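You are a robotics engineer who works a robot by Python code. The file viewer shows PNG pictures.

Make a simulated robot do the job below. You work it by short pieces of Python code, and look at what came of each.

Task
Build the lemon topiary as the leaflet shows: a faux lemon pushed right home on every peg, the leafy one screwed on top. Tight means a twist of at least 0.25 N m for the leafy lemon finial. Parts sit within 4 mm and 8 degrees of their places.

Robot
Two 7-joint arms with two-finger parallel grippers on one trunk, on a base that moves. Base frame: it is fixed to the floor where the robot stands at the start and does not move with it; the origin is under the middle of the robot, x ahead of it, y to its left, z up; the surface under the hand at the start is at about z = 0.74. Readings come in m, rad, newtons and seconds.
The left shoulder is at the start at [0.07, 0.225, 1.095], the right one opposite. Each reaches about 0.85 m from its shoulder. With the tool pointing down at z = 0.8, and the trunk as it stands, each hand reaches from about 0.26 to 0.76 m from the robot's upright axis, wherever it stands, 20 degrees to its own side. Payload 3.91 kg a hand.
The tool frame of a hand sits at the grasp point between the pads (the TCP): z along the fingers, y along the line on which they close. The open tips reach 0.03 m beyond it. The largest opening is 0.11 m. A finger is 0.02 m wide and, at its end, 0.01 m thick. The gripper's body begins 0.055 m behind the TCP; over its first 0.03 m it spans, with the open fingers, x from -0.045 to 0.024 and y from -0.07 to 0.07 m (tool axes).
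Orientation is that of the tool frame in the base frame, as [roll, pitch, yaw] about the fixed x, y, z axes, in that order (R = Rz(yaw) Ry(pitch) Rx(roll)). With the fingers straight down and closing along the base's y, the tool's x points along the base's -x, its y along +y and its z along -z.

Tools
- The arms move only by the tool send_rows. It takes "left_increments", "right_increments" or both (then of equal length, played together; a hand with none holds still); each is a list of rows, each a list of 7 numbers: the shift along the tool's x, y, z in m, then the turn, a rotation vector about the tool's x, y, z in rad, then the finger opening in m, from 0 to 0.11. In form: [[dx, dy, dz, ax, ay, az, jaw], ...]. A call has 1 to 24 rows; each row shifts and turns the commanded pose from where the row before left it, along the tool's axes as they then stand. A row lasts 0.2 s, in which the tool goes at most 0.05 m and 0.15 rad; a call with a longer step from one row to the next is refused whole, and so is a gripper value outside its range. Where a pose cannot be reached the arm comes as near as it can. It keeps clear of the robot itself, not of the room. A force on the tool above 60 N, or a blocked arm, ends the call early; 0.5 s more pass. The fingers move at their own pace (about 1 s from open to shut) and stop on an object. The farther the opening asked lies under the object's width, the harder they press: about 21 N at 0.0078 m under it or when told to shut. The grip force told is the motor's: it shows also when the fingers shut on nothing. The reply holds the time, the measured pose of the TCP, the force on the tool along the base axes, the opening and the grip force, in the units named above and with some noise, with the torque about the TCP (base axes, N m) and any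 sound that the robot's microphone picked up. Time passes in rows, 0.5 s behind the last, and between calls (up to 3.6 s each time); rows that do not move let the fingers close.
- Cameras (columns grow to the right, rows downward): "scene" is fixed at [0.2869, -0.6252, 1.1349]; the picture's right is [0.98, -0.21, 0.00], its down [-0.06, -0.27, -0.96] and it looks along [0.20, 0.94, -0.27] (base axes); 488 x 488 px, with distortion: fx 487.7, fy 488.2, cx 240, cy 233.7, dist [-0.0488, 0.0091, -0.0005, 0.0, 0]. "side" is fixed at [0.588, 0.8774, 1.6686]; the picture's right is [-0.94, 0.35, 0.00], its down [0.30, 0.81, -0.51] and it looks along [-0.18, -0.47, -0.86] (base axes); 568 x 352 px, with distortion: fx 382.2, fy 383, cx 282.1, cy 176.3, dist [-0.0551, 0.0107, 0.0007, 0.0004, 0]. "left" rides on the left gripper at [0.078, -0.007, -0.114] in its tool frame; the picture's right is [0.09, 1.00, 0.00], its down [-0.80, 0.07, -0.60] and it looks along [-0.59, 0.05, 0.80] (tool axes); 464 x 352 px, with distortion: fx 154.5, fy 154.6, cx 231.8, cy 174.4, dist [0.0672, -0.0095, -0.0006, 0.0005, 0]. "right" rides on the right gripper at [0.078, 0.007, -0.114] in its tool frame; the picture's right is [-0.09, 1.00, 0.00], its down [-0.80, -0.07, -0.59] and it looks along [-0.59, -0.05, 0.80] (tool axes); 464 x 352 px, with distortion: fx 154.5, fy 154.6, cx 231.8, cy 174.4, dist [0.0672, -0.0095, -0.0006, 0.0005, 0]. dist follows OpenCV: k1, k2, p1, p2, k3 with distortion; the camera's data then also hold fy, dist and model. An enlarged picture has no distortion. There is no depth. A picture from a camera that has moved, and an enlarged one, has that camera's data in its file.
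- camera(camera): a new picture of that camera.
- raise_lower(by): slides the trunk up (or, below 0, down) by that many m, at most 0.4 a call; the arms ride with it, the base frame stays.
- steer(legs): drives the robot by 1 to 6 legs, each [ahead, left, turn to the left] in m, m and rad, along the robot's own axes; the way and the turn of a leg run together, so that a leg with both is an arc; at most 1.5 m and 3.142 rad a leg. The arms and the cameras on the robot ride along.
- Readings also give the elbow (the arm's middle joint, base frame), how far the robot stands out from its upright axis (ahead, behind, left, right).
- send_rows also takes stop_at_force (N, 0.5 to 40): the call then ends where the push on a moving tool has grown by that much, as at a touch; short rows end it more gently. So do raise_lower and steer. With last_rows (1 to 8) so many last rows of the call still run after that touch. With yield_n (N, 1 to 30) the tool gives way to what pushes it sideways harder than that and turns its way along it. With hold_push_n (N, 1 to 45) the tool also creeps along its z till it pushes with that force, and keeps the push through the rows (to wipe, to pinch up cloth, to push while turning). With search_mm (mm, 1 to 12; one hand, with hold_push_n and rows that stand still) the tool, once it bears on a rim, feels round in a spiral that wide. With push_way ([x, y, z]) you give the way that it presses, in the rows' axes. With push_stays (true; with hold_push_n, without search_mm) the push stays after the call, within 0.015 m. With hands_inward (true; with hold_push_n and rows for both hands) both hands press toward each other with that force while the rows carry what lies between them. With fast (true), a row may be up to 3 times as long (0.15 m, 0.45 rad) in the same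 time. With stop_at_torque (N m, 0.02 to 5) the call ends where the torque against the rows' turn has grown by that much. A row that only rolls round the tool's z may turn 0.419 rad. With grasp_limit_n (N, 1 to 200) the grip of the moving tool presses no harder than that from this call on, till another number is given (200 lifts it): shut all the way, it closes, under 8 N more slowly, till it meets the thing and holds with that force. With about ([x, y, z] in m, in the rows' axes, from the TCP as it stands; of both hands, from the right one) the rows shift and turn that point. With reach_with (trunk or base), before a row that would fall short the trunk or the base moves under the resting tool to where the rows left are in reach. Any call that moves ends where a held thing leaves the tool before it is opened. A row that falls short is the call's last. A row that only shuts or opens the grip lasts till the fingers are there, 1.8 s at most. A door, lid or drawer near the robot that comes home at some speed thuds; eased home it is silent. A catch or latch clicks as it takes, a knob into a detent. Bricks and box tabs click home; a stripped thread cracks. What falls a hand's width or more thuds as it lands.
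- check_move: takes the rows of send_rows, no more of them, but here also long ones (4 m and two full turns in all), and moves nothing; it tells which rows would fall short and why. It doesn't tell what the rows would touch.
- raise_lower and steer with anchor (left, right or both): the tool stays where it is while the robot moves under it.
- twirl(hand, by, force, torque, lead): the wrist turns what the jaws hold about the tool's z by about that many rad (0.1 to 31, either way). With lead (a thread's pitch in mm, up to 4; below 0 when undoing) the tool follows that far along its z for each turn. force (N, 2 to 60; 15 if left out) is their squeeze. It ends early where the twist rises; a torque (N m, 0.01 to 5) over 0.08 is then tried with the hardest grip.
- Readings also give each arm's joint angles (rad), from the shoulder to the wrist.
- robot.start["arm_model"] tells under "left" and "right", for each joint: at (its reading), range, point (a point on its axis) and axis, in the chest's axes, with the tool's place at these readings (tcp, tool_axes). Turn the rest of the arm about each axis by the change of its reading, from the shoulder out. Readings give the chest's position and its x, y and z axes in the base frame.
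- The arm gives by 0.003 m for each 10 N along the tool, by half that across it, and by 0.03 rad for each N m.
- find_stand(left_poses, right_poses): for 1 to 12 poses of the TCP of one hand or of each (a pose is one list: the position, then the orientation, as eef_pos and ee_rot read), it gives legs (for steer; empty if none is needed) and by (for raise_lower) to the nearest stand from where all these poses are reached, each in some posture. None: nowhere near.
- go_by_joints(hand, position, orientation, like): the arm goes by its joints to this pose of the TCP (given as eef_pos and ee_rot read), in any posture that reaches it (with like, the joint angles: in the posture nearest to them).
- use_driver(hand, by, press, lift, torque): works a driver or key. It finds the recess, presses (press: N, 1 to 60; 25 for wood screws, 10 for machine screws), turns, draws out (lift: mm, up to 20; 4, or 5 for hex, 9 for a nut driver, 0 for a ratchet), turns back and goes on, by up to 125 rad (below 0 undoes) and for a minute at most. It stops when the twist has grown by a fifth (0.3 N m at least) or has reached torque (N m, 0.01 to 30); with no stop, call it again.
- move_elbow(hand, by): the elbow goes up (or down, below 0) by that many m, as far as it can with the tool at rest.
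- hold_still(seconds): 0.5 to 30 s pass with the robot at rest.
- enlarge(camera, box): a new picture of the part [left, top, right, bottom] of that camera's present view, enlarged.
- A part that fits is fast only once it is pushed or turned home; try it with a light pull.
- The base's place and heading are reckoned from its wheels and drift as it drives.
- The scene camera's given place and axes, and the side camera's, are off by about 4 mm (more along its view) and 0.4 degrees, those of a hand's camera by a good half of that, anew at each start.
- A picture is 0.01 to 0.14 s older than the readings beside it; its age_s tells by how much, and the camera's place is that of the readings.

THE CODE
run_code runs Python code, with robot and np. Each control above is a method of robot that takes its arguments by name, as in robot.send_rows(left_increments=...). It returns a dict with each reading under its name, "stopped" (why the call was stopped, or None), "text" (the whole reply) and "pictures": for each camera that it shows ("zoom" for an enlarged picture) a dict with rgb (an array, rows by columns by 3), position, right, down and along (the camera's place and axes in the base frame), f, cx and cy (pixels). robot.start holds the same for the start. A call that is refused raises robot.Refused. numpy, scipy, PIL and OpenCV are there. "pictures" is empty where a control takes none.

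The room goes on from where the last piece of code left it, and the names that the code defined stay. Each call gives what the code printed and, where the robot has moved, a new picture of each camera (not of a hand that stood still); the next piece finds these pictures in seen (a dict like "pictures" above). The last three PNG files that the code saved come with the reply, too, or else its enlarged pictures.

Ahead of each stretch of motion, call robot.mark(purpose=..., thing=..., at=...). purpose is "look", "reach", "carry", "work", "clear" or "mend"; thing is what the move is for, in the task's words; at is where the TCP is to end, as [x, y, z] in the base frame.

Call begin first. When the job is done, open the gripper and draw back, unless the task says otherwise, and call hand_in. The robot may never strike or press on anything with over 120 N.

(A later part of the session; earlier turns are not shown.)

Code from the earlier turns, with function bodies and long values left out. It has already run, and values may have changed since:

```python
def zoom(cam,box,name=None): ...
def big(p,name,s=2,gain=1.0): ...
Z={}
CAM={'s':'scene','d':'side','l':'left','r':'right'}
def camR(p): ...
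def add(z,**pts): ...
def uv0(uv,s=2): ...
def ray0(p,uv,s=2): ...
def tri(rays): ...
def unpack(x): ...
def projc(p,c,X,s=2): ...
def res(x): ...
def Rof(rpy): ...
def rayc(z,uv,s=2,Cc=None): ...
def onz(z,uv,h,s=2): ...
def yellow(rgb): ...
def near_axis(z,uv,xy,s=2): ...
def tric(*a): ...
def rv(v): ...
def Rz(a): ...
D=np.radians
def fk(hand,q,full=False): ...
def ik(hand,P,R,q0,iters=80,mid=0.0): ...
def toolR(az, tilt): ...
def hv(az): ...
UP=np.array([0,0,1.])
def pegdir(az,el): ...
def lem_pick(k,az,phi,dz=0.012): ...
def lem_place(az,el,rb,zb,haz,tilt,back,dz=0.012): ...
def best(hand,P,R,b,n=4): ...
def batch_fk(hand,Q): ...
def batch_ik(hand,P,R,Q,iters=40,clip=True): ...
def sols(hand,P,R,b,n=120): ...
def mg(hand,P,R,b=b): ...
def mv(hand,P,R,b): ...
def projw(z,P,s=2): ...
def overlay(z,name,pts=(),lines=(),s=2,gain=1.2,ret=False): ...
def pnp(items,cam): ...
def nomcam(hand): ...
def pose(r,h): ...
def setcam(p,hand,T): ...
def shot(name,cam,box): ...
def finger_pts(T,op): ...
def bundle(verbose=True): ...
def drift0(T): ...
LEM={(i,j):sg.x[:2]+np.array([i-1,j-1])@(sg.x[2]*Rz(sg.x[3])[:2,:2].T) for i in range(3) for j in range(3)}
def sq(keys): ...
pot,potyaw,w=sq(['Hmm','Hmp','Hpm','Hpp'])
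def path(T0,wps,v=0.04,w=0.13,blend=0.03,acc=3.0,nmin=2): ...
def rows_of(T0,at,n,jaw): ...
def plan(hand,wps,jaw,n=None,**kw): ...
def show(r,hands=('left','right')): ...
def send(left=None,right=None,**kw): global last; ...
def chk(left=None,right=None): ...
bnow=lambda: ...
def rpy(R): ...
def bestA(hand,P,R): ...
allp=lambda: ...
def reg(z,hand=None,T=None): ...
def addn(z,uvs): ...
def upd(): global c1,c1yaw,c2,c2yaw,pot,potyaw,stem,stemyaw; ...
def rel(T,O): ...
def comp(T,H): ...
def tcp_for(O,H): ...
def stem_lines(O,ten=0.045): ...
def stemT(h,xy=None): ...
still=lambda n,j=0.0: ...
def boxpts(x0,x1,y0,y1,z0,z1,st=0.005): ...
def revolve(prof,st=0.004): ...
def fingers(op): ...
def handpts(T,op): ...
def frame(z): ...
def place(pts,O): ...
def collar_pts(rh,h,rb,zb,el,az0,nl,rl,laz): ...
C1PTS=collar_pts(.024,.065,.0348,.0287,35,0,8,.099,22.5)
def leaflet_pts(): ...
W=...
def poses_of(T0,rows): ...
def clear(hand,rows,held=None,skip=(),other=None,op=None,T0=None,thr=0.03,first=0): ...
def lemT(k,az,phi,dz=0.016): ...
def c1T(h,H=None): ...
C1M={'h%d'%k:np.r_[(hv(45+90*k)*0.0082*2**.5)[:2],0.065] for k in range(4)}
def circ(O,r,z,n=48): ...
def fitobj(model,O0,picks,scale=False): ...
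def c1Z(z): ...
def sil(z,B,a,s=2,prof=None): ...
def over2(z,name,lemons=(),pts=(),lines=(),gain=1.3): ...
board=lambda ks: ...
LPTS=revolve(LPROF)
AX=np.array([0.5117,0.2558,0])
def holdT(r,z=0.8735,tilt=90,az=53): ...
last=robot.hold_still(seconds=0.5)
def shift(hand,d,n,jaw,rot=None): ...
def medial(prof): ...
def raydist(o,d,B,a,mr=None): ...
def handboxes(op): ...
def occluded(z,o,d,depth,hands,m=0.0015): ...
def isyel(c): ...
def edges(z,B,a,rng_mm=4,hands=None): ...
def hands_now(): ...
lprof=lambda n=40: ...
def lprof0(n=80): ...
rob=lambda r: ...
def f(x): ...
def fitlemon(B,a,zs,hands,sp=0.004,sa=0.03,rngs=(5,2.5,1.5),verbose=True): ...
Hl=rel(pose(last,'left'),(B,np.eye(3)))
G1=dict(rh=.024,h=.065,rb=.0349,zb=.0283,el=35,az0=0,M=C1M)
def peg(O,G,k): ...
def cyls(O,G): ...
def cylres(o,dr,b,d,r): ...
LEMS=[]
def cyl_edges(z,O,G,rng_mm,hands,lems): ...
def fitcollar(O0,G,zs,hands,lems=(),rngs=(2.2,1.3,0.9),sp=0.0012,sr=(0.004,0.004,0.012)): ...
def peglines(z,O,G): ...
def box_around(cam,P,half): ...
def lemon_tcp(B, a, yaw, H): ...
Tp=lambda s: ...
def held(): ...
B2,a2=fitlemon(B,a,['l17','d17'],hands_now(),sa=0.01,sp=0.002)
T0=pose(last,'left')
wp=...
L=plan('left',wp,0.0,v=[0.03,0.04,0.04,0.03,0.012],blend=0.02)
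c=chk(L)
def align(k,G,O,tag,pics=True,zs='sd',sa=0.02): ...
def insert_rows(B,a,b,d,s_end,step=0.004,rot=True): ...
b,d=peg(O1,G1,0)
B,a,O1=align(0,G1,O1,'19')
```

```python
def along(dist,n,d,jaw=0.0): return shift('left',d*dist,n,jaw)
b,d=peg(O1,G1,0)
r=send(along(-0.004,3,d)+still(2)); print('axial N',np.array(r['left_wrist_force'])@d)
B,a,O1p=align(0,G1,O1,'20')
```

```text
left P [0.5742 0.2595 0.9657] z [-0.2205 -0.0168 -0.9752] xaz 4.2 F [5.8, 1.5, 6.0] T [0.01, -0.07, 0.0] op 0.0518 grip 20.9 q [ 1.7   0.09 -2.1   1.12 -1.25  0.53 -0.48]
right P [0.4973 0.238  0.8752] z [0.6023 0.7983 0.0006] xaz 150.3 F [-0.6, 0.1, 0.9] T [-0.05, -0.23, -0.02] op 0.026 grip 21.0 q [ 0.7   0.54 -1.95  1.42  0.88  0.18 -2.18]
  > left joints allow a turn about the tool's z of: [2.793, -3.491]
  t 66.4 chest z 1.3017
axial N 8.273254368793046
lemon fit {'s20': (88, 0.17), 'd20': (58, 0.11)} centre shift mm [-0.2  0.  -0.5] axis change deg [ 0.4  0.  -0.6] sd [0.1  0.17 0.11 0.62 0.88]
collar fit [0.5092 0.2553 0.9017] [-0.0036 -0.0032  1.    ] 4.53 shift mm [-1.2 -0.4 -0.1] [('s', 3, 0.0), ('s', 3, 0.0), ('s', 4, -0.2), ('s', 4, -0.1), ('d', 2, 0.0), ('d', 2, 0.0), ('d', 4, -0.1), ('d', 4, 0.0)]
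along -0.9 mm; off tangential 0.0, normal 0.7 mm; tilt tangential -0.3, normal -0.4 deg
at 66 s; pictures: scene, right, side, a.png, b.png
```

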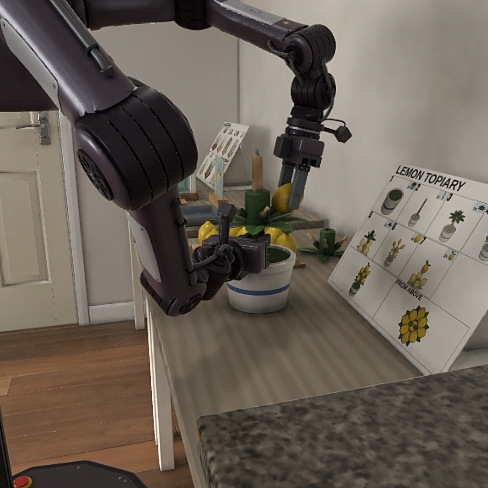

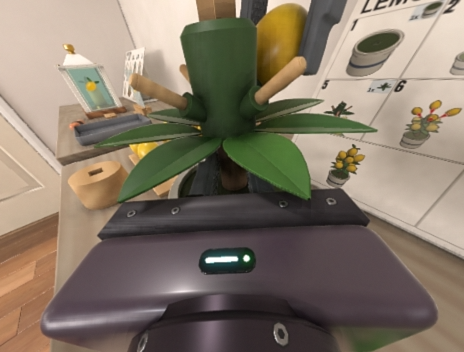

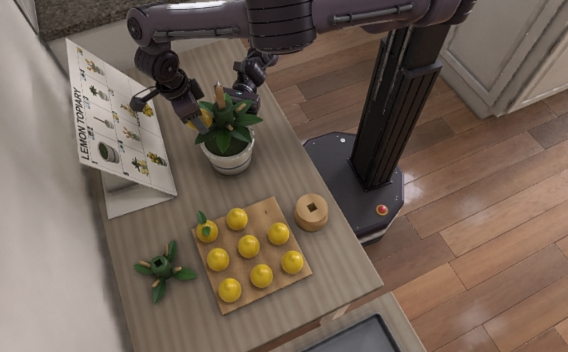

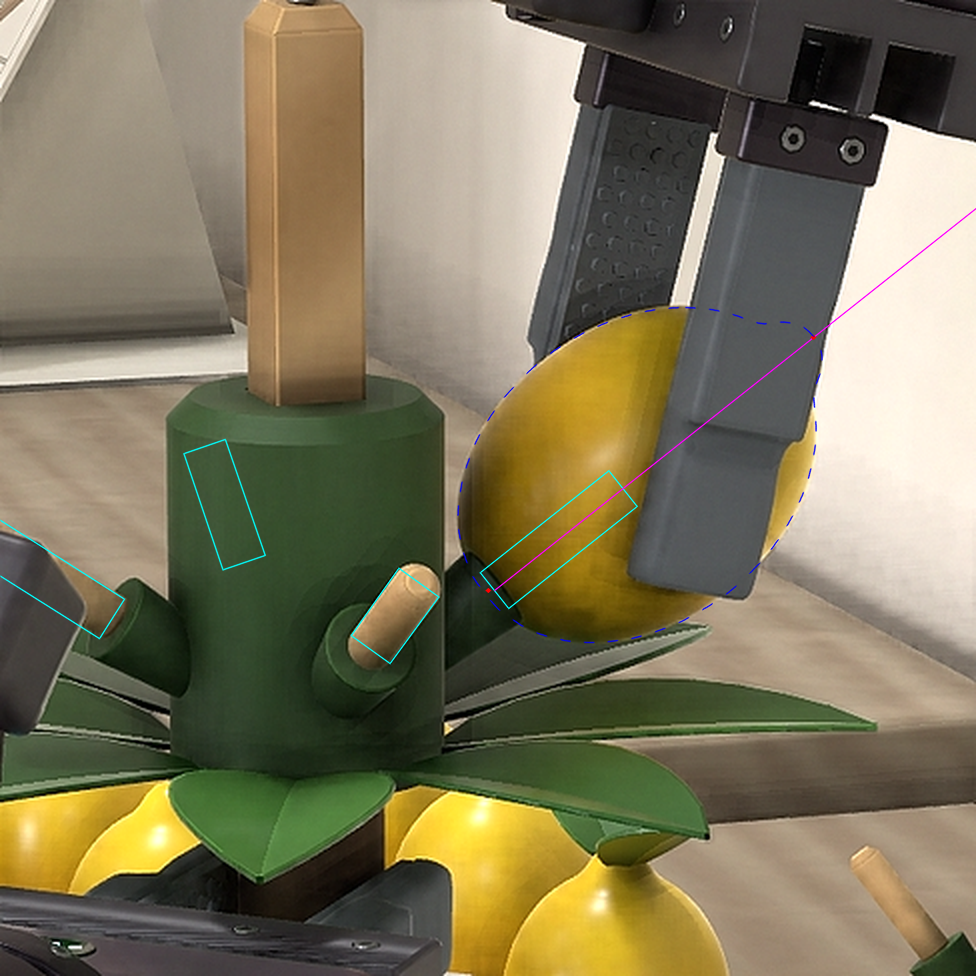

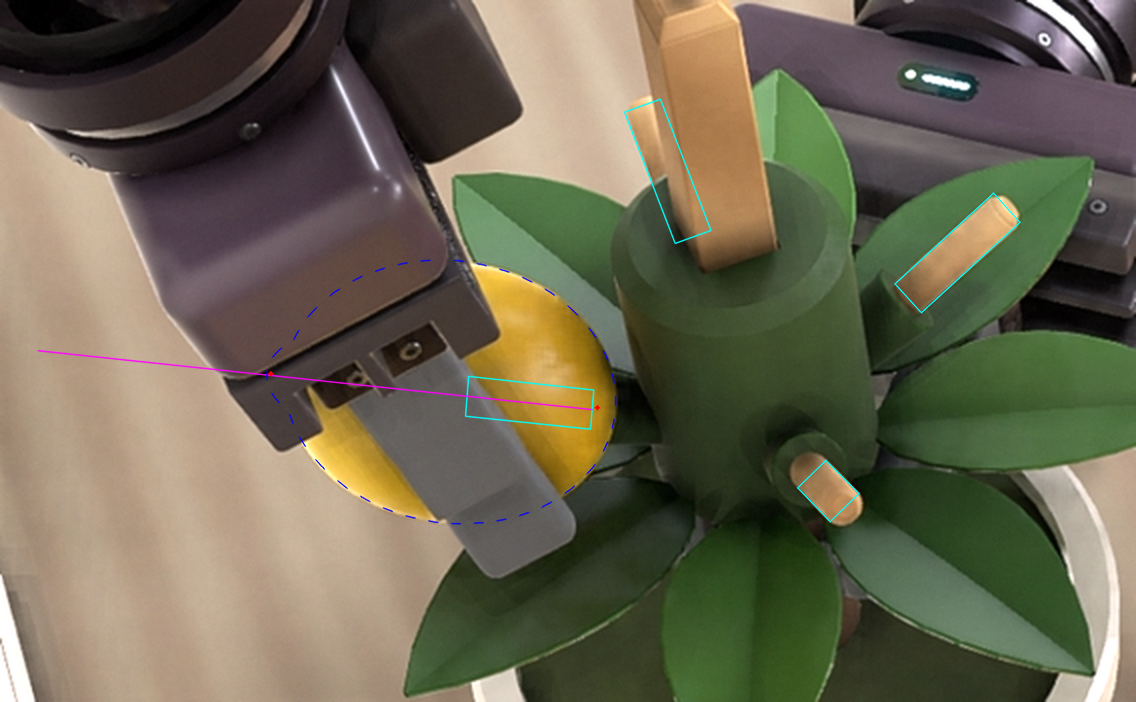

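```python
r=send(along(0.0085,4,d)+still(3)); print('axial N',np.array(r['left_wrist_force'])@d)
B,a,O1p=align(0,G1,O1,'21')
```

```text
left P [0.577  0.2588 0.968 ] z [-0.2264 -0.016  -0.9739] xaz 4.2 F [0.1, 0.2, -0.8] T [0.0, -0.04, -0.01] op 0.0518 grip 21.1 q [ 1.7   0.08 -2.11  1.09 -1.26  0.55 -0.5 ]
right P [0.4976 0.238  0.8753] z [ 0.6022  0.7984 -0.0036] xaz 33.1 F [-0.1, -1.0, 2.8] T [0.01, -0.04, -0.02] op 0.026 grip 20.8 q [ 0.7   0.55 -1.95  1.42  0.87  0.17 -2.18]
  > left joints allow a turn about the tool's z of: [2.793, -3.665]
  t 67.9 chest z 1.3017
axial N -0.367027718781811
lemon fit {'s21': (88, 0.15), 'd21': (61, 0.1)} centre shift mm [ 0.4  1.1 -1.4] axis change deg [ 0.5 -0.  -0.7] sd [0.09 0.16 0.11 0.59 0.84]
collar fit [0.5099 0.2551 0.9016] [-0.0031 -0.0034  1.    ] 4.63 shift mm [-0.5 -0.5 -0.1] [('s', 3, 0.0), ('s', 3, 0.0), ('s', 4, -0.1), ('s', 4, -0.1), ('d', 2, 0.0), ('d', 2, 0.0), ('d', 4, -0.1), ('d', 4, -0.0)]
along 2.2 mm; off tangential 0.4, normal 0.7 mm; tilt tangential -0.5, normal -0.9 deg
at 68 s; pictures: scene, right, left, side, a.png, b.png
```

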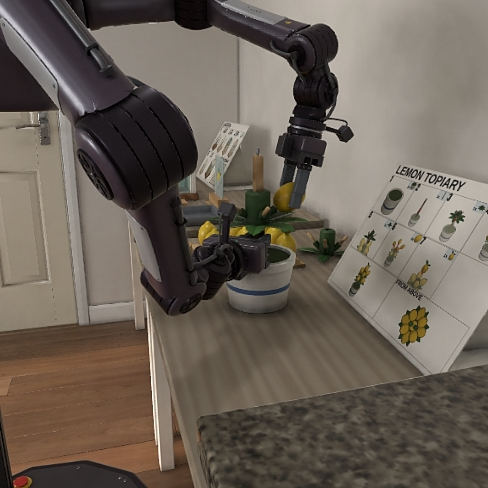

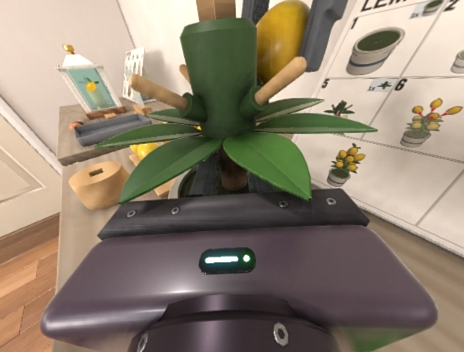

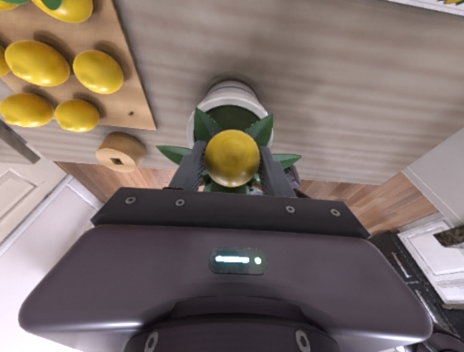

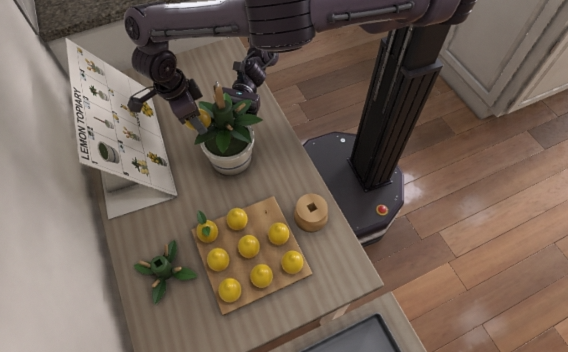

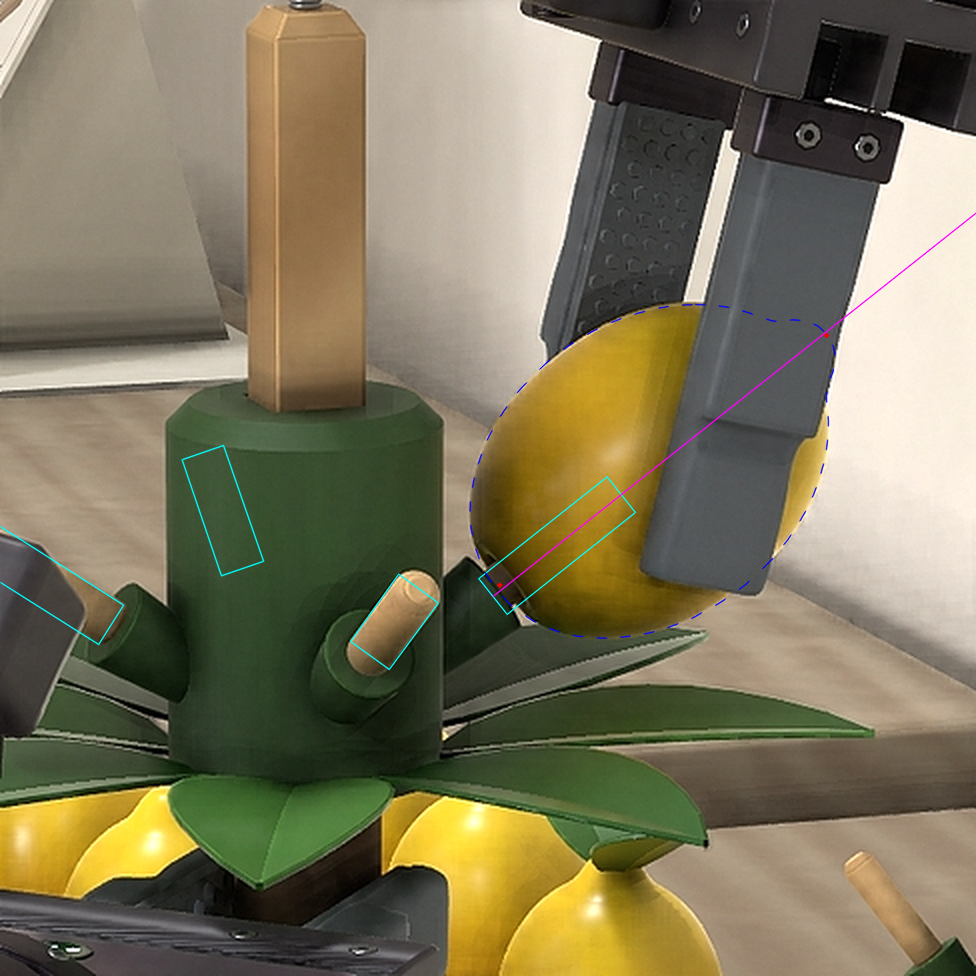

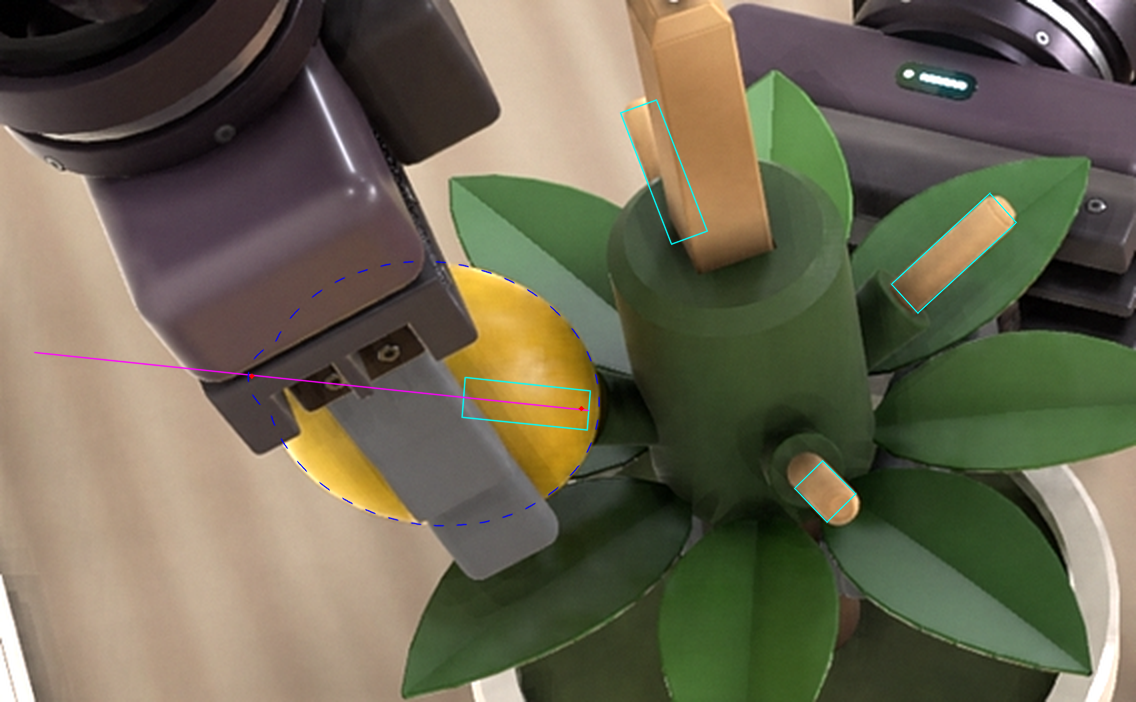

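```python
r=send(along(-0.022,11,d),stop_at_force=15); print('axial N',np.array(r['left_wrist_force'])@d)
B,a,O1p=align(0,G1,O1,'22')
shot('s22b','scene',box_around('scene',b,0.03)); over2('s22b','c',gain=2.2)
```

```text
STOPPED: stopped in row 8 (left hand): the force on the tool changed by as much as was asked; the commanded pose now lies on the row's line, as far along as the tool got
left P [0.5742 0.2606 0.9654] z [-0.2216 -0.0155 -0.975 ] xaz 4.4 F [0.9, -0.5, 1.5] T [0.03, -0.03, 0.0] op 0.0518 grip 21.0 q [ 1.69  0.09 -2.1   1.11 -1.25  0.53 -0.48]
right P [0.4973 0.238  0.8753] z [ 0.6031  0.7977 -0.0009] xaz 129.5 F [0.9, 0.0, -1.0] T [-0.01, 0.04, -0.07] op 0.026 grip 20.7 q [ 0.7   0.55 -1.95  1.42  0.88  0.18 -2.18]
  > left joints allow a turn about the tool's z of: [2.793, -3.491]
  > stopped in row 8 (left hand): the force on the tool changed by as much as was asked; the commanded pose now lies on the row's line, as far along as the tool got
  t 69.9 chest z 1.3015
axial N 1.5676303016680277
lemon fit {'s22': (87, 0.19), 'd22': (58, 0.13)} centre shift mm [ 0.3 -1.  -0.6] axis change deg [ 0.5  0.  -0.7] sd [0.1  0.18 0.12 0.63 0.88]
collar fit [0.5093 0.2549 0.9017] [-0.0036 -0.0035  1.    ] 4.61 shift mm [-1.1 -0.7 -0.1] [('s', 3, 0.0), ('s', 3, 0.0), ('s', 4, -0.1), ('s', 4, -0.1), ('d', 2, 0.0), ('d', 2, 0.0), ('d', 4, -0.0), ('d', 4, 0.0)]
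along -0.7 mm; off tangential 0.3, normal 0.2 mm; tilt tangential -0.3, normal -0.6 deg
at 70 s; pictures: scene, right, left, side, a.png, b.png, c.png
```

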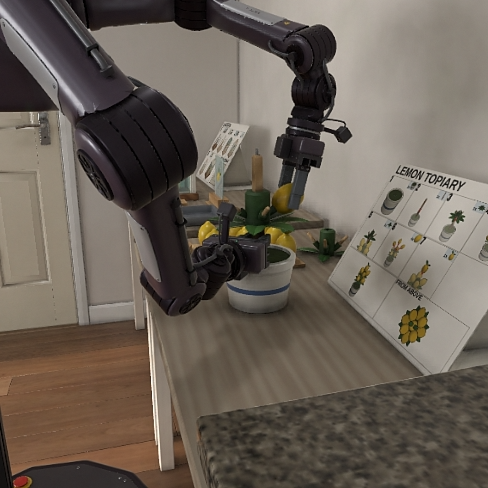

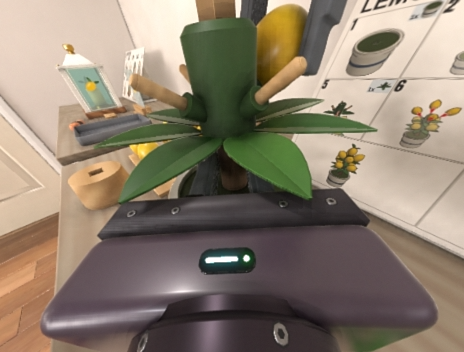

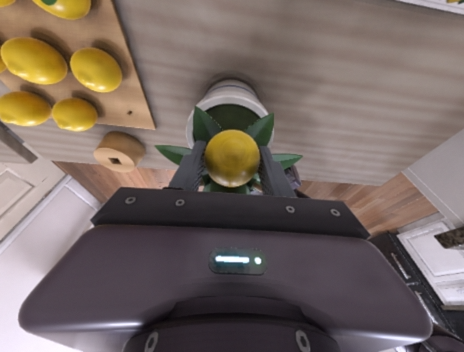

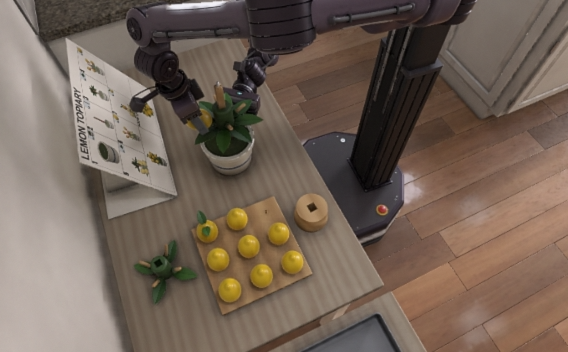

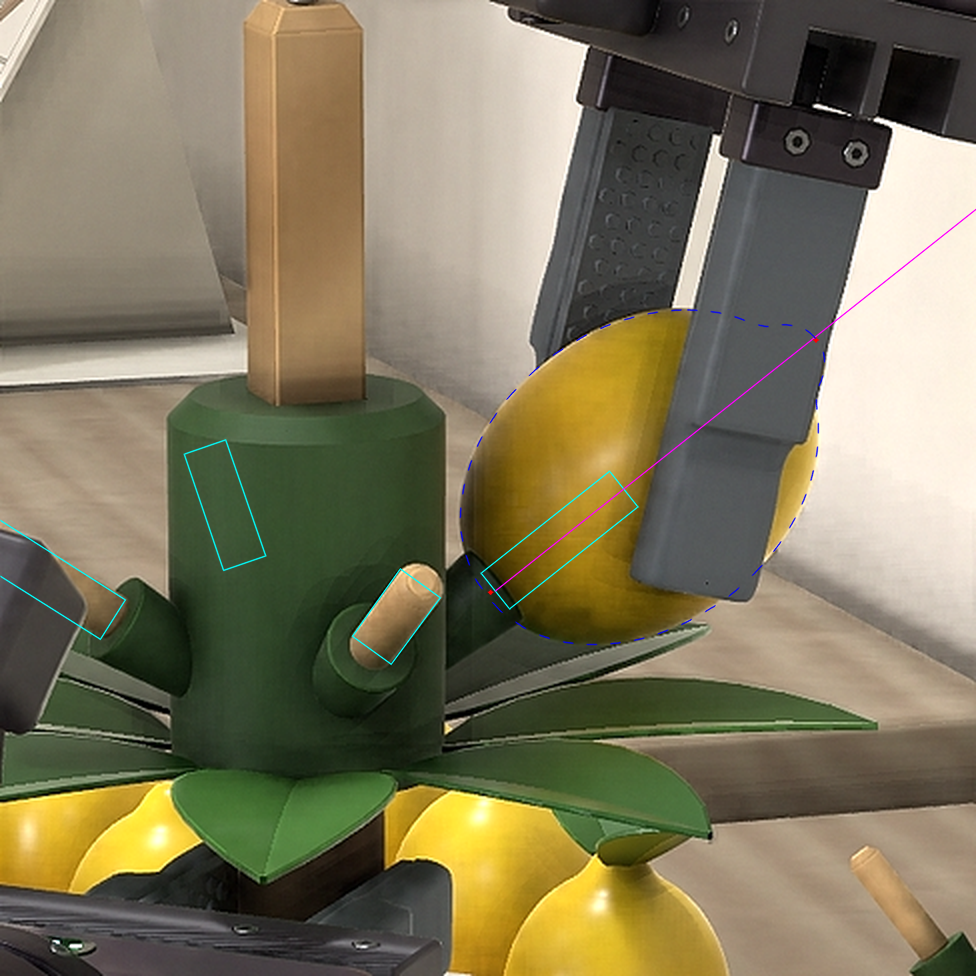

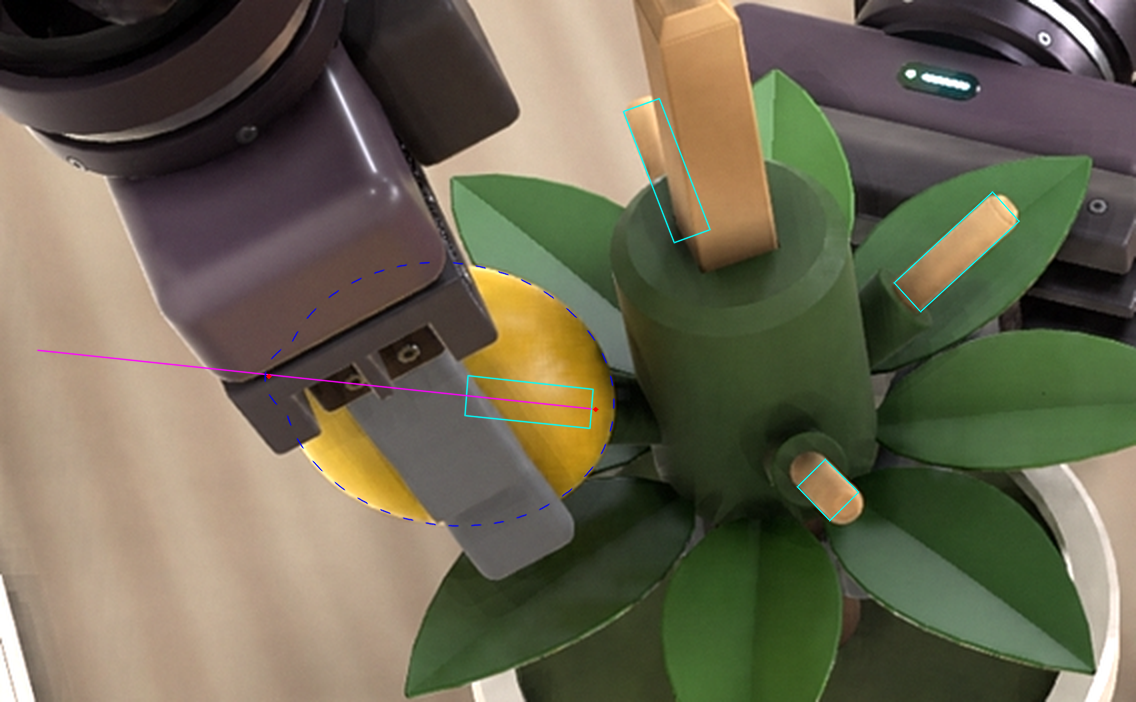

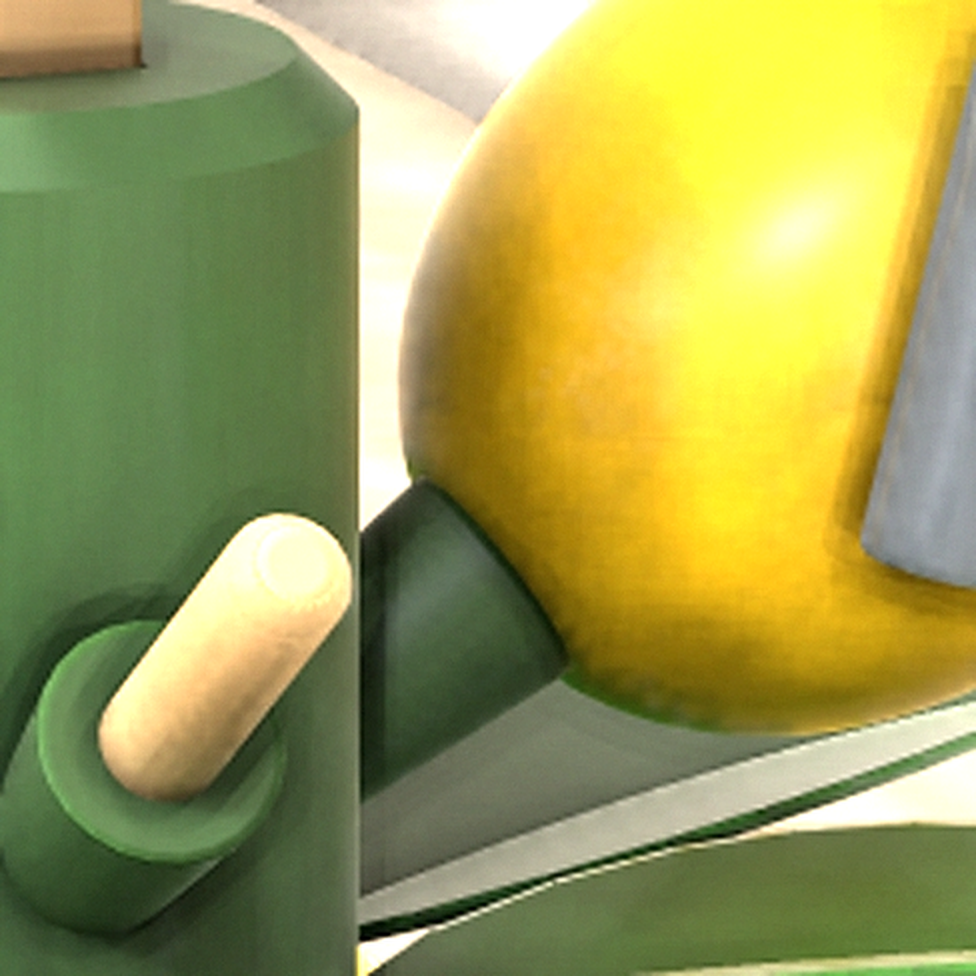

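```python
r=send(along(0.0035,2,d)+still(3)); print('axial N',np.array(r['left_wrist_force'])@d)
B,a,O1p=align(0,G1,O1,'23',pics=False)
shot('s23b','scene',box_around('scene',b,0.03)); over2('s23b','c',gain=2.2)
```

```text
left P [0.5766 0.2599 0.9668] z [-0.2235 -0.0156 -0.9746] xaz 4.4 F [0.5, -0.3, -1.0] T [-0.01, 0.02, 0.0] op 0.0518 grip 20.9 q [ 1.69  0.08 -2.1   1.1  -1.26  0.54 -0.49]
right P [0.4974 0.238  0.8753] z [ 0.6015  0.7989 -0.0021] xaz 117.1 F [0.9, -0.4, 0.1] T [-0.04, 0.08, -0.05] op 0.026 grip 21.5 q [ 0.7   0.55 -1.95  1.42  0.88  0.18 -2.18]
  > left joints allow a turn about the tool's z of: [2.793, -3.491]
  t 71.2 chest z 1.3017
axial N -0.1857275295400293
lemon fit {'s23': (89, 0.19), 'd23': (59, 0.13)} centre shift mm [ 0.3 -0.1 -0.7] axis change deg [ 0.5  0.1 -0.8] sd [0.1  0.17 0.11 0.62 0.87]
collar fit [0.5095 0.2548 0.9018] [-0.0031 -0.0036  1.    ] 4.77 shift mm [-0.9 -0.8  0. ] [('s', 3, 0.0), ('s', 3, 0.0), ('s', 4, -0.1), ('s', 4, -0.1), ('d', 2, 0.0), ('d', 2, 0.0), ('d', 4, -0.0), ('d', 4, -0.0)]
along 1.7 mm; off tangential 0.4, normal 0.1 mm; tilt tangential -0.4, normal -0.8 deg
at 71 s; pictures: scene, right, side, c.png
```

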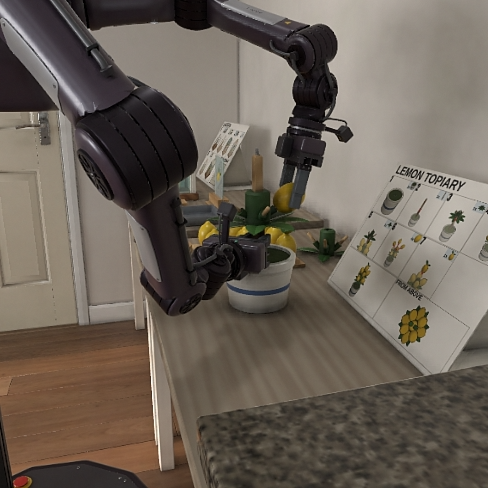

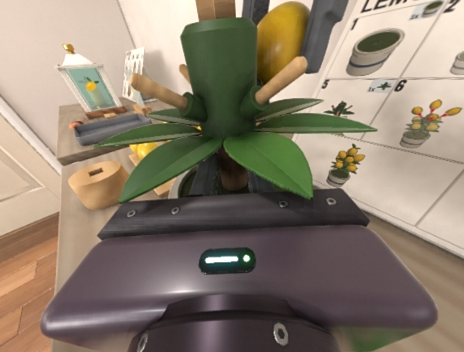

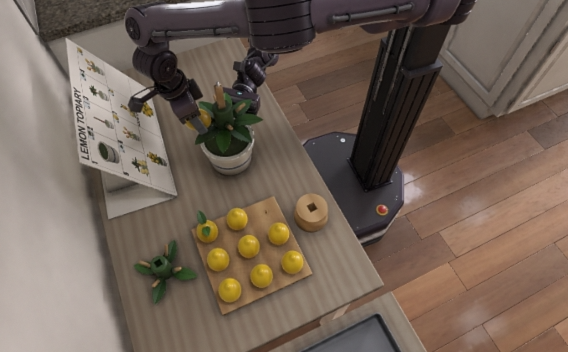

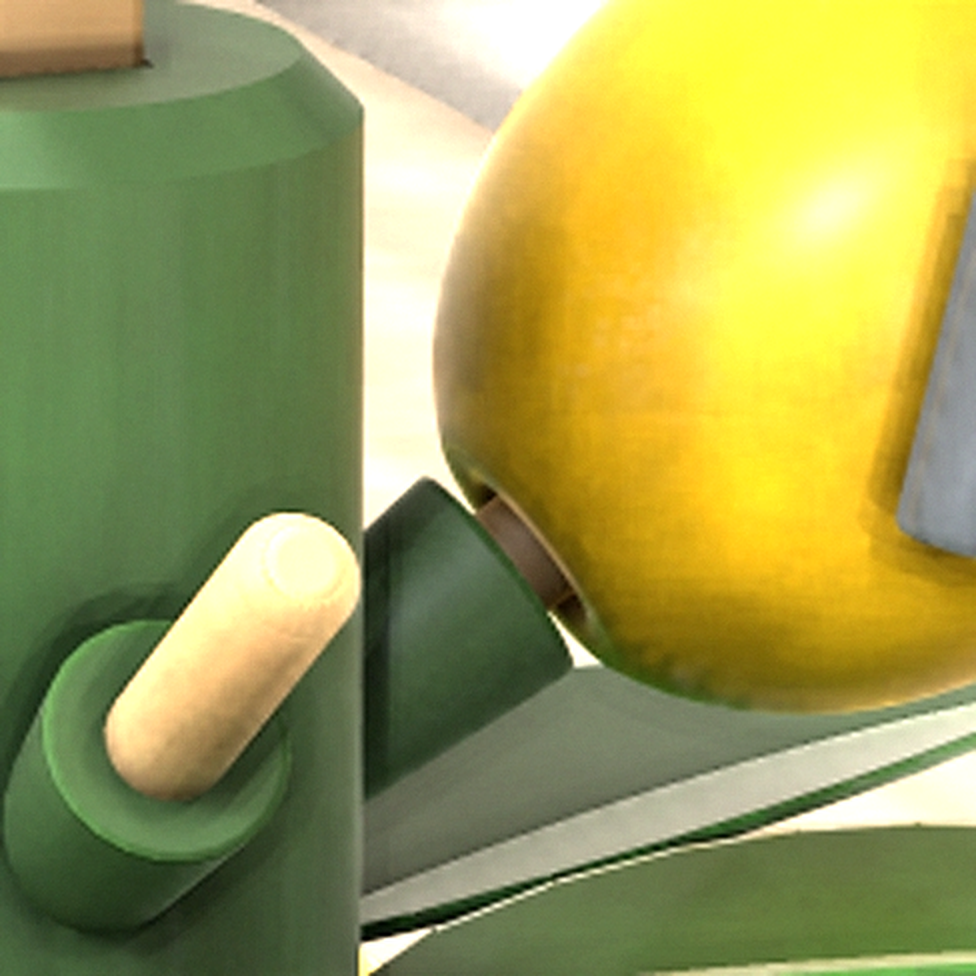

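```python
r=send(along(-0.010,5,d),stop_at_force=6)
B,a,O1=align(0,G1,O1,'24',pics=False)
def true_tcp(B,a):
    T=pose(last,'left'); Bh,ah=held(); return T[0]+(B+0.033*a)-(Bh+0.033*ah),T[1]
def release_and_fetch(B,a,name,k,az,phi,via,label,up=0.05,dz=0.016,run=True):
    T0=true_tcp(B,a); TA=lemT(k,az,phi,dz)
    wp=[(T0[0]-up*T0[1][:,2],T0[1])]+via+[(TA[0]+UP*0.075,TA[1]),TA]
    at,m=path(T0,wp,v=[0.025]+[0.045]*(len(via)+1)+[0.022],blend=0.025); L=rows_of(T0,at,m,0.067)
    W[name]=place(LPTS,(B,frame(a)))
    clear('left',L,T0=T0); c=chk(L)
    if run and 'every row' in c['text']:
        LEMS.append((B,a))
        robot.mark(purpose='clear',thing=label[0],at=[float(x) for x in wp[0][0]])
        send(still(1,0.067))
        robot.mark(purpose='reach',thing=label[1],at=[float(x) for x in TA[0]])
        send(L); return True
def look_grasp(k,tag):
    shot('l'+tag,'left',[150,70,320,200]); Bq,aq=fitlemon(np.r_[LEM[k],0.7486],UP,['l'+tag],hands_now(),sa=1e-4,sp=0.003); over2('l'+tag,'c',[(Bq,aq)])
    T=pose(last,'left'); c=T[1].T@(Bq+0.033*UP-T[0]); print('lemon centre in tool',c); return c
via=[(np.array([0.585,0.36,1.0]),toolR(4,5))]
if release_and_fetch(B,a,'L0',(1,0),3.8,45,via,('faux lemon 1','faux lemon 2')):
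    cc=look_grasp((1,0),'25')
    shot('s25','scene',box_around('scene',b+0.02*d,0.06)); over2('s25','a',[(B,a)],gain=1.8)
    shot('d25','side',box_around('side',b+0.02*d,0.05)); over2('d25','b',[(B,a)],gain=1.4)
```

```text
STOPPED: stopped in row 5 (left hand): the force on the tool changed by as much as was asked; the commanded pose now lies on the row's line, as far along as the tool got
left P [0.5744 0.2598 0.9652] z [-0.2216 -0.0155 -0.975 ] xaz 4.4 F [0.6, 0.7, 0.8] T [-0.03, -0.02, -0.02] op 0.0518 grip 21.2 q [ 1.69  0.09 -2.1   1.11 -1.25  0.53 -0.48]
right P [0.4974 0.238  0.8753] z [ 0.6023  0.7983 -0.0012] xaz 128.9 F [-0.1, -0.1, -0.5] T [-0.03, 0.07, -0.08] op 0.026 grip 21.0 q [ 0.7   0.55 -1.95  1.42  0.88  0.18 -2.18]
  > left joints allow a turn about the tool's z of: [2.793, -3.491]
  > stopped in row 5 (left hand): the force on the tool changed by as much as was asked; the commanded pose now lies on the row's line, as far along as the tool got
  t 72.6 chest z 1.3017
lemon fit {'s24': (87, 0.2), 'd24': (58, 0.12)} centre shift mm [-0.   0.  -0.3] axis change deg [ 0.5 -0.  -0.7] sd [0.1  0.18 0.12 0.64 0.89]
collar fit [0.5092 0.2551 0.9016] [-0.0036 -0.0034  1.    ] 4.7 shift mm [-1.2 -0.6 -0.1] [('s', 3, 0.0), ('s', 3, 0.0), ('s', 4, -0.1), ('s', 4, -0.1), ('d', 2, 0.1), ('d', 2, 0.0), ('d', 4, -0.0), ('d', 4, 0.0)]
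along -0.6 mm; off tangential 0.4, normal 0.4 mm; tilt tangential -0.4, normal -0.6 deg
left clearance {'L0': (0.0022, 4), 'A01': (0.0073, 16), 'A11': (0.0074, 16), 'A10': (0.0075, 14), 'board': (0.016, 16), 'stem': (0.0247, 0), 'table': (0.0247, 16), 'c1': (0.0274, 0)}
check: 17 every row is in reach
left P [0.575  0.2599 0.9657] z [-0.2237 -0.0137 -0.9746] xaz 4.4 F [0.4, -0.7, -0.8] T [0.0, -0.01, 0.01] op 0.0663 grip 0.1 q [ 1.69  0.09 -2.1   1.11 -1.26  0.53 -0.48]
right P [0.4974 0.238  0.8753] z [ 0.6015  0.7989 -0.0011] xaz 120.7 F [1.8, 0.5, 0.2] T [0.0, 0.06, -0.06] op 0.026 grip 20.7 q [ 0.7   0.55 -1.95  1.42  0.88  0.18 -2.18]
  > left joints allow a turn about the tool's z of: [2.793, -3.491]
  t 73.4 chest z 1.3017
left P [0.5448 0.4635 0.7929] z [ 0.7043  0.0398 -0.7088] xaz 3.6 F [-0.3, 0.1, 0.3] T [-0.03, 0.02, -0.01] op 0.0663 grip 0.0 q [ 1.11  0.9  -2.18  1.68  0.21 -0.77 -1.3 ]
right P [0.4977 0.2387 0.8751] z [ 0.6023  0.7983 -0.0007] xaz 135.6 F [2.1, -1.2, -0.2] T [-0.06, -0.02, -0.06] op 0.026 grip 21.0 q [ 0.7   0.54 -1.95  1.42  0.88  0.18 -2.18]
  > left joints allow a turn about the tool's z of: [1.92, -6.283]
  t 77.8 chest z 1.302
lemon fit {'l25': (126, 0.03)} centre shift mm [ 1.6  1.8 -0.7] axis change deg [ 0. -0. -0.] sd [0.11 0.09 0.31 0.01 0.01]
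lemon centre in tool [-0.0005 -0.0019  0.0165]
at 78 s; pictures: scene, right, left, side, c.png, a.png, b.png
```

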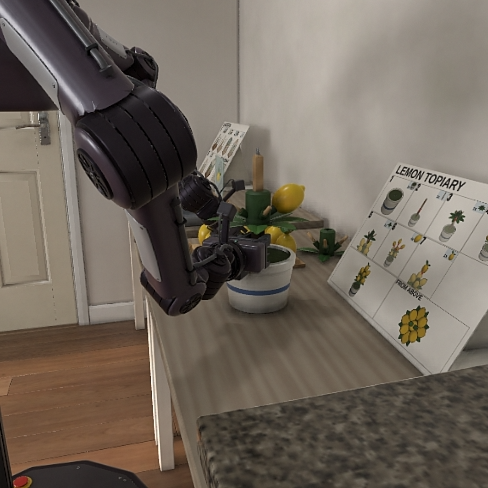

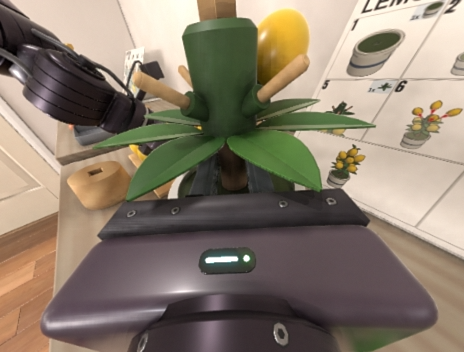

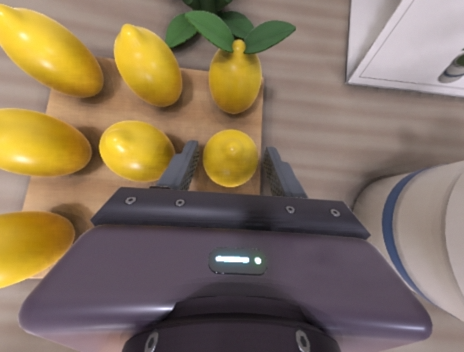

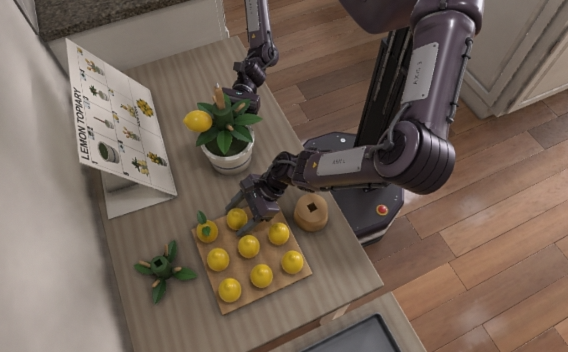

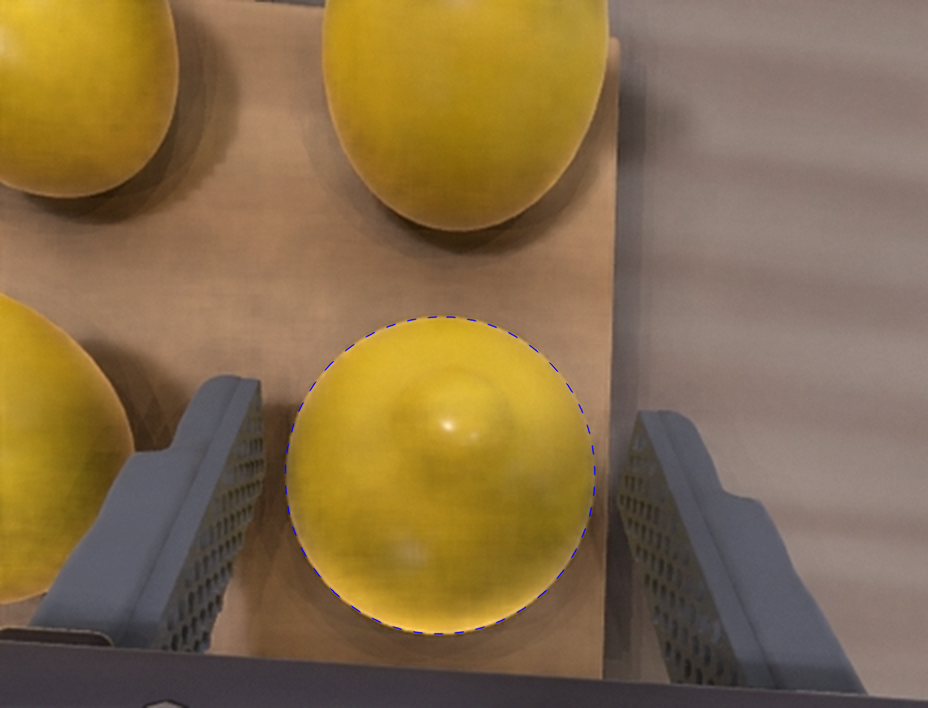

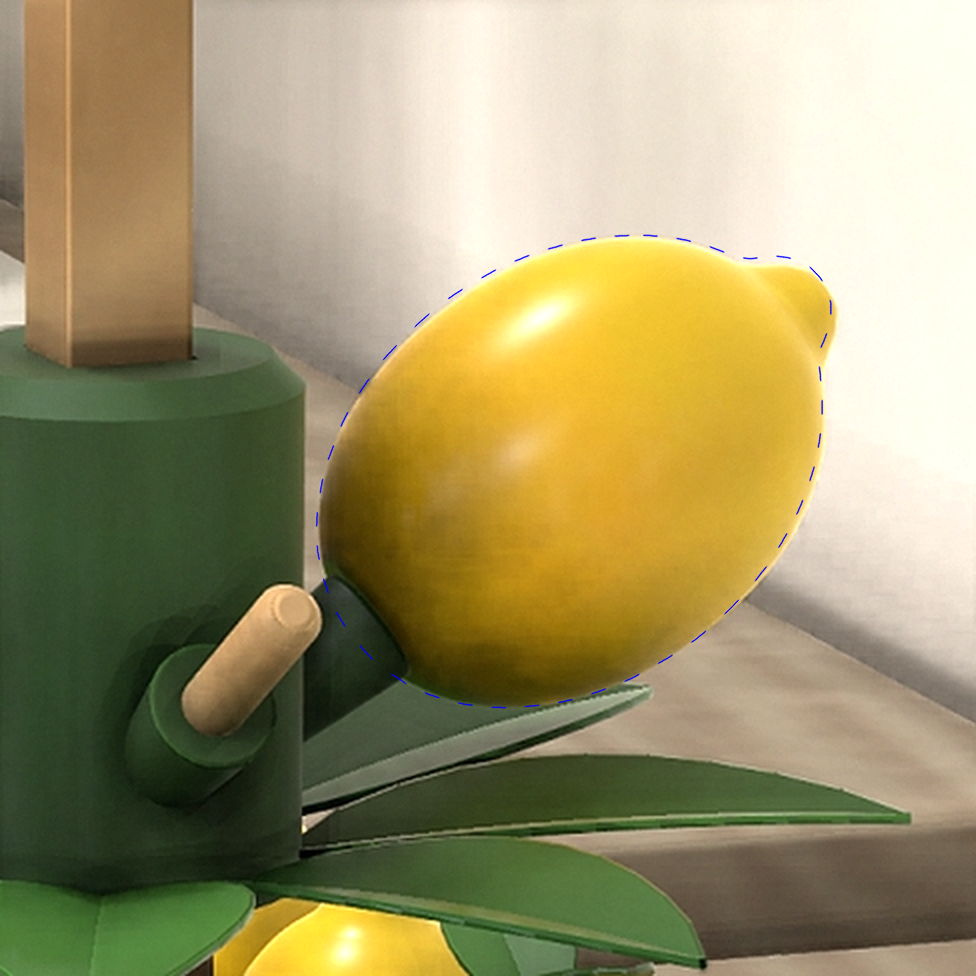

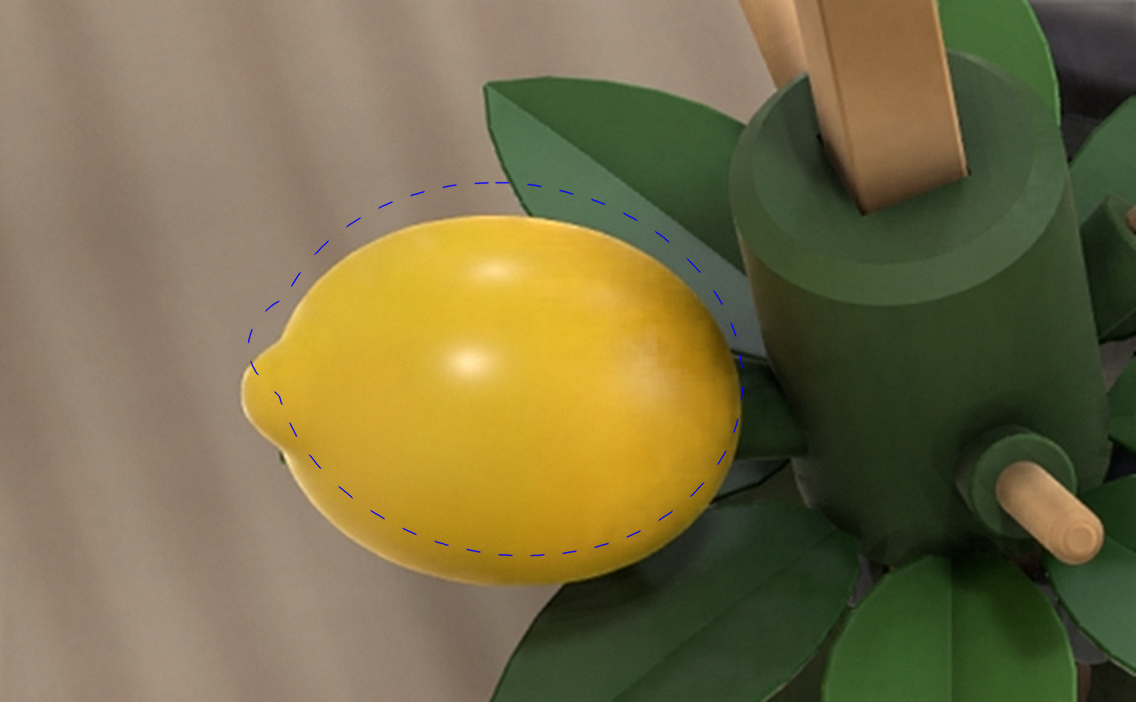

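```python
shot('s26','scene',box_around('scene',AX+UP*0.965,0.1)); shot('d26','side',box_around('side',AX+UP*0.95,0.085))
Og=(O1[0],Rz(D(3.5))@O1[1])
O1=fitcollar(Og,G1,['s26','d26'],hands_now(),[(peg(Og,G1,0))],rngs=(2.5,1.5,0.9),sr=(0.006,0.006,0.03))
Bq,aq=fitlemon(*peg(O1,G1,0),['s26','d26'],hands_now(),sa=0.04); LEMS[0]=(Bq,aq); W['L0']=place(LPTS,(Bq,frame(aq))); W['c1']=place(C1PTS,O1)
b,d=peg(O1,G1,0); print('along',(Bq-b)@d,'angle',np.degrees(np.arccos(aq@d)))
Osn=(O1[0]-0.0605*O1[1][:,2],O1[1])
for z,nm in(('s26','a'),('d26','b')): over2(z,nm,LEMS,[O1[0]+O1[1]@v for v in C1M.values()],peglines(z,O1,G1)+stem_lines(Osn)[6:],gain=1.5)
shot('s26p','scene',[215,230,305,320]); overlay('s26p','c',lines=[circ((np.r_[pot[:2],0],np.eye(3)),0.0583,0.7425),circ((np.r_[pot[:2],0],np.eye(3)),0.063,0.846)],gain=1.4)
print(np.abs(Z['s26p']['rgb'].astype(float)-Z['s_pot']['rgb'])[300:460,250:420].mean())
```

```text
collar fit [0.5107 0.2563 0.902 ] [-0.0012 -0.0023  1.    ] 6.58 shift mm [1.5 1.2 0.4] [('s', 3, -0.0), ('s', 3, -0.0), ('s', 4, -0.1), ('s', 4, -0.3), ('d', 2, 0.1), ('d', 2, 0.1), ('d', 4, 0.1), ('d', 4, -0.0)]
lemon fit {'s26': (134, 0.19), 'd26': (150, 0.21)} centre shift mm [-0.1  1.2 -1.6] axis change deg [ 1.7 -0.3 -2.5] sd [0.07 0.11 0.08 0.33 0.44]
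along -0.0008715172563496513 angle 3.0505681949888395
15.129240196078431
at 78 s; pictures: a.png, b.png, c.png
```

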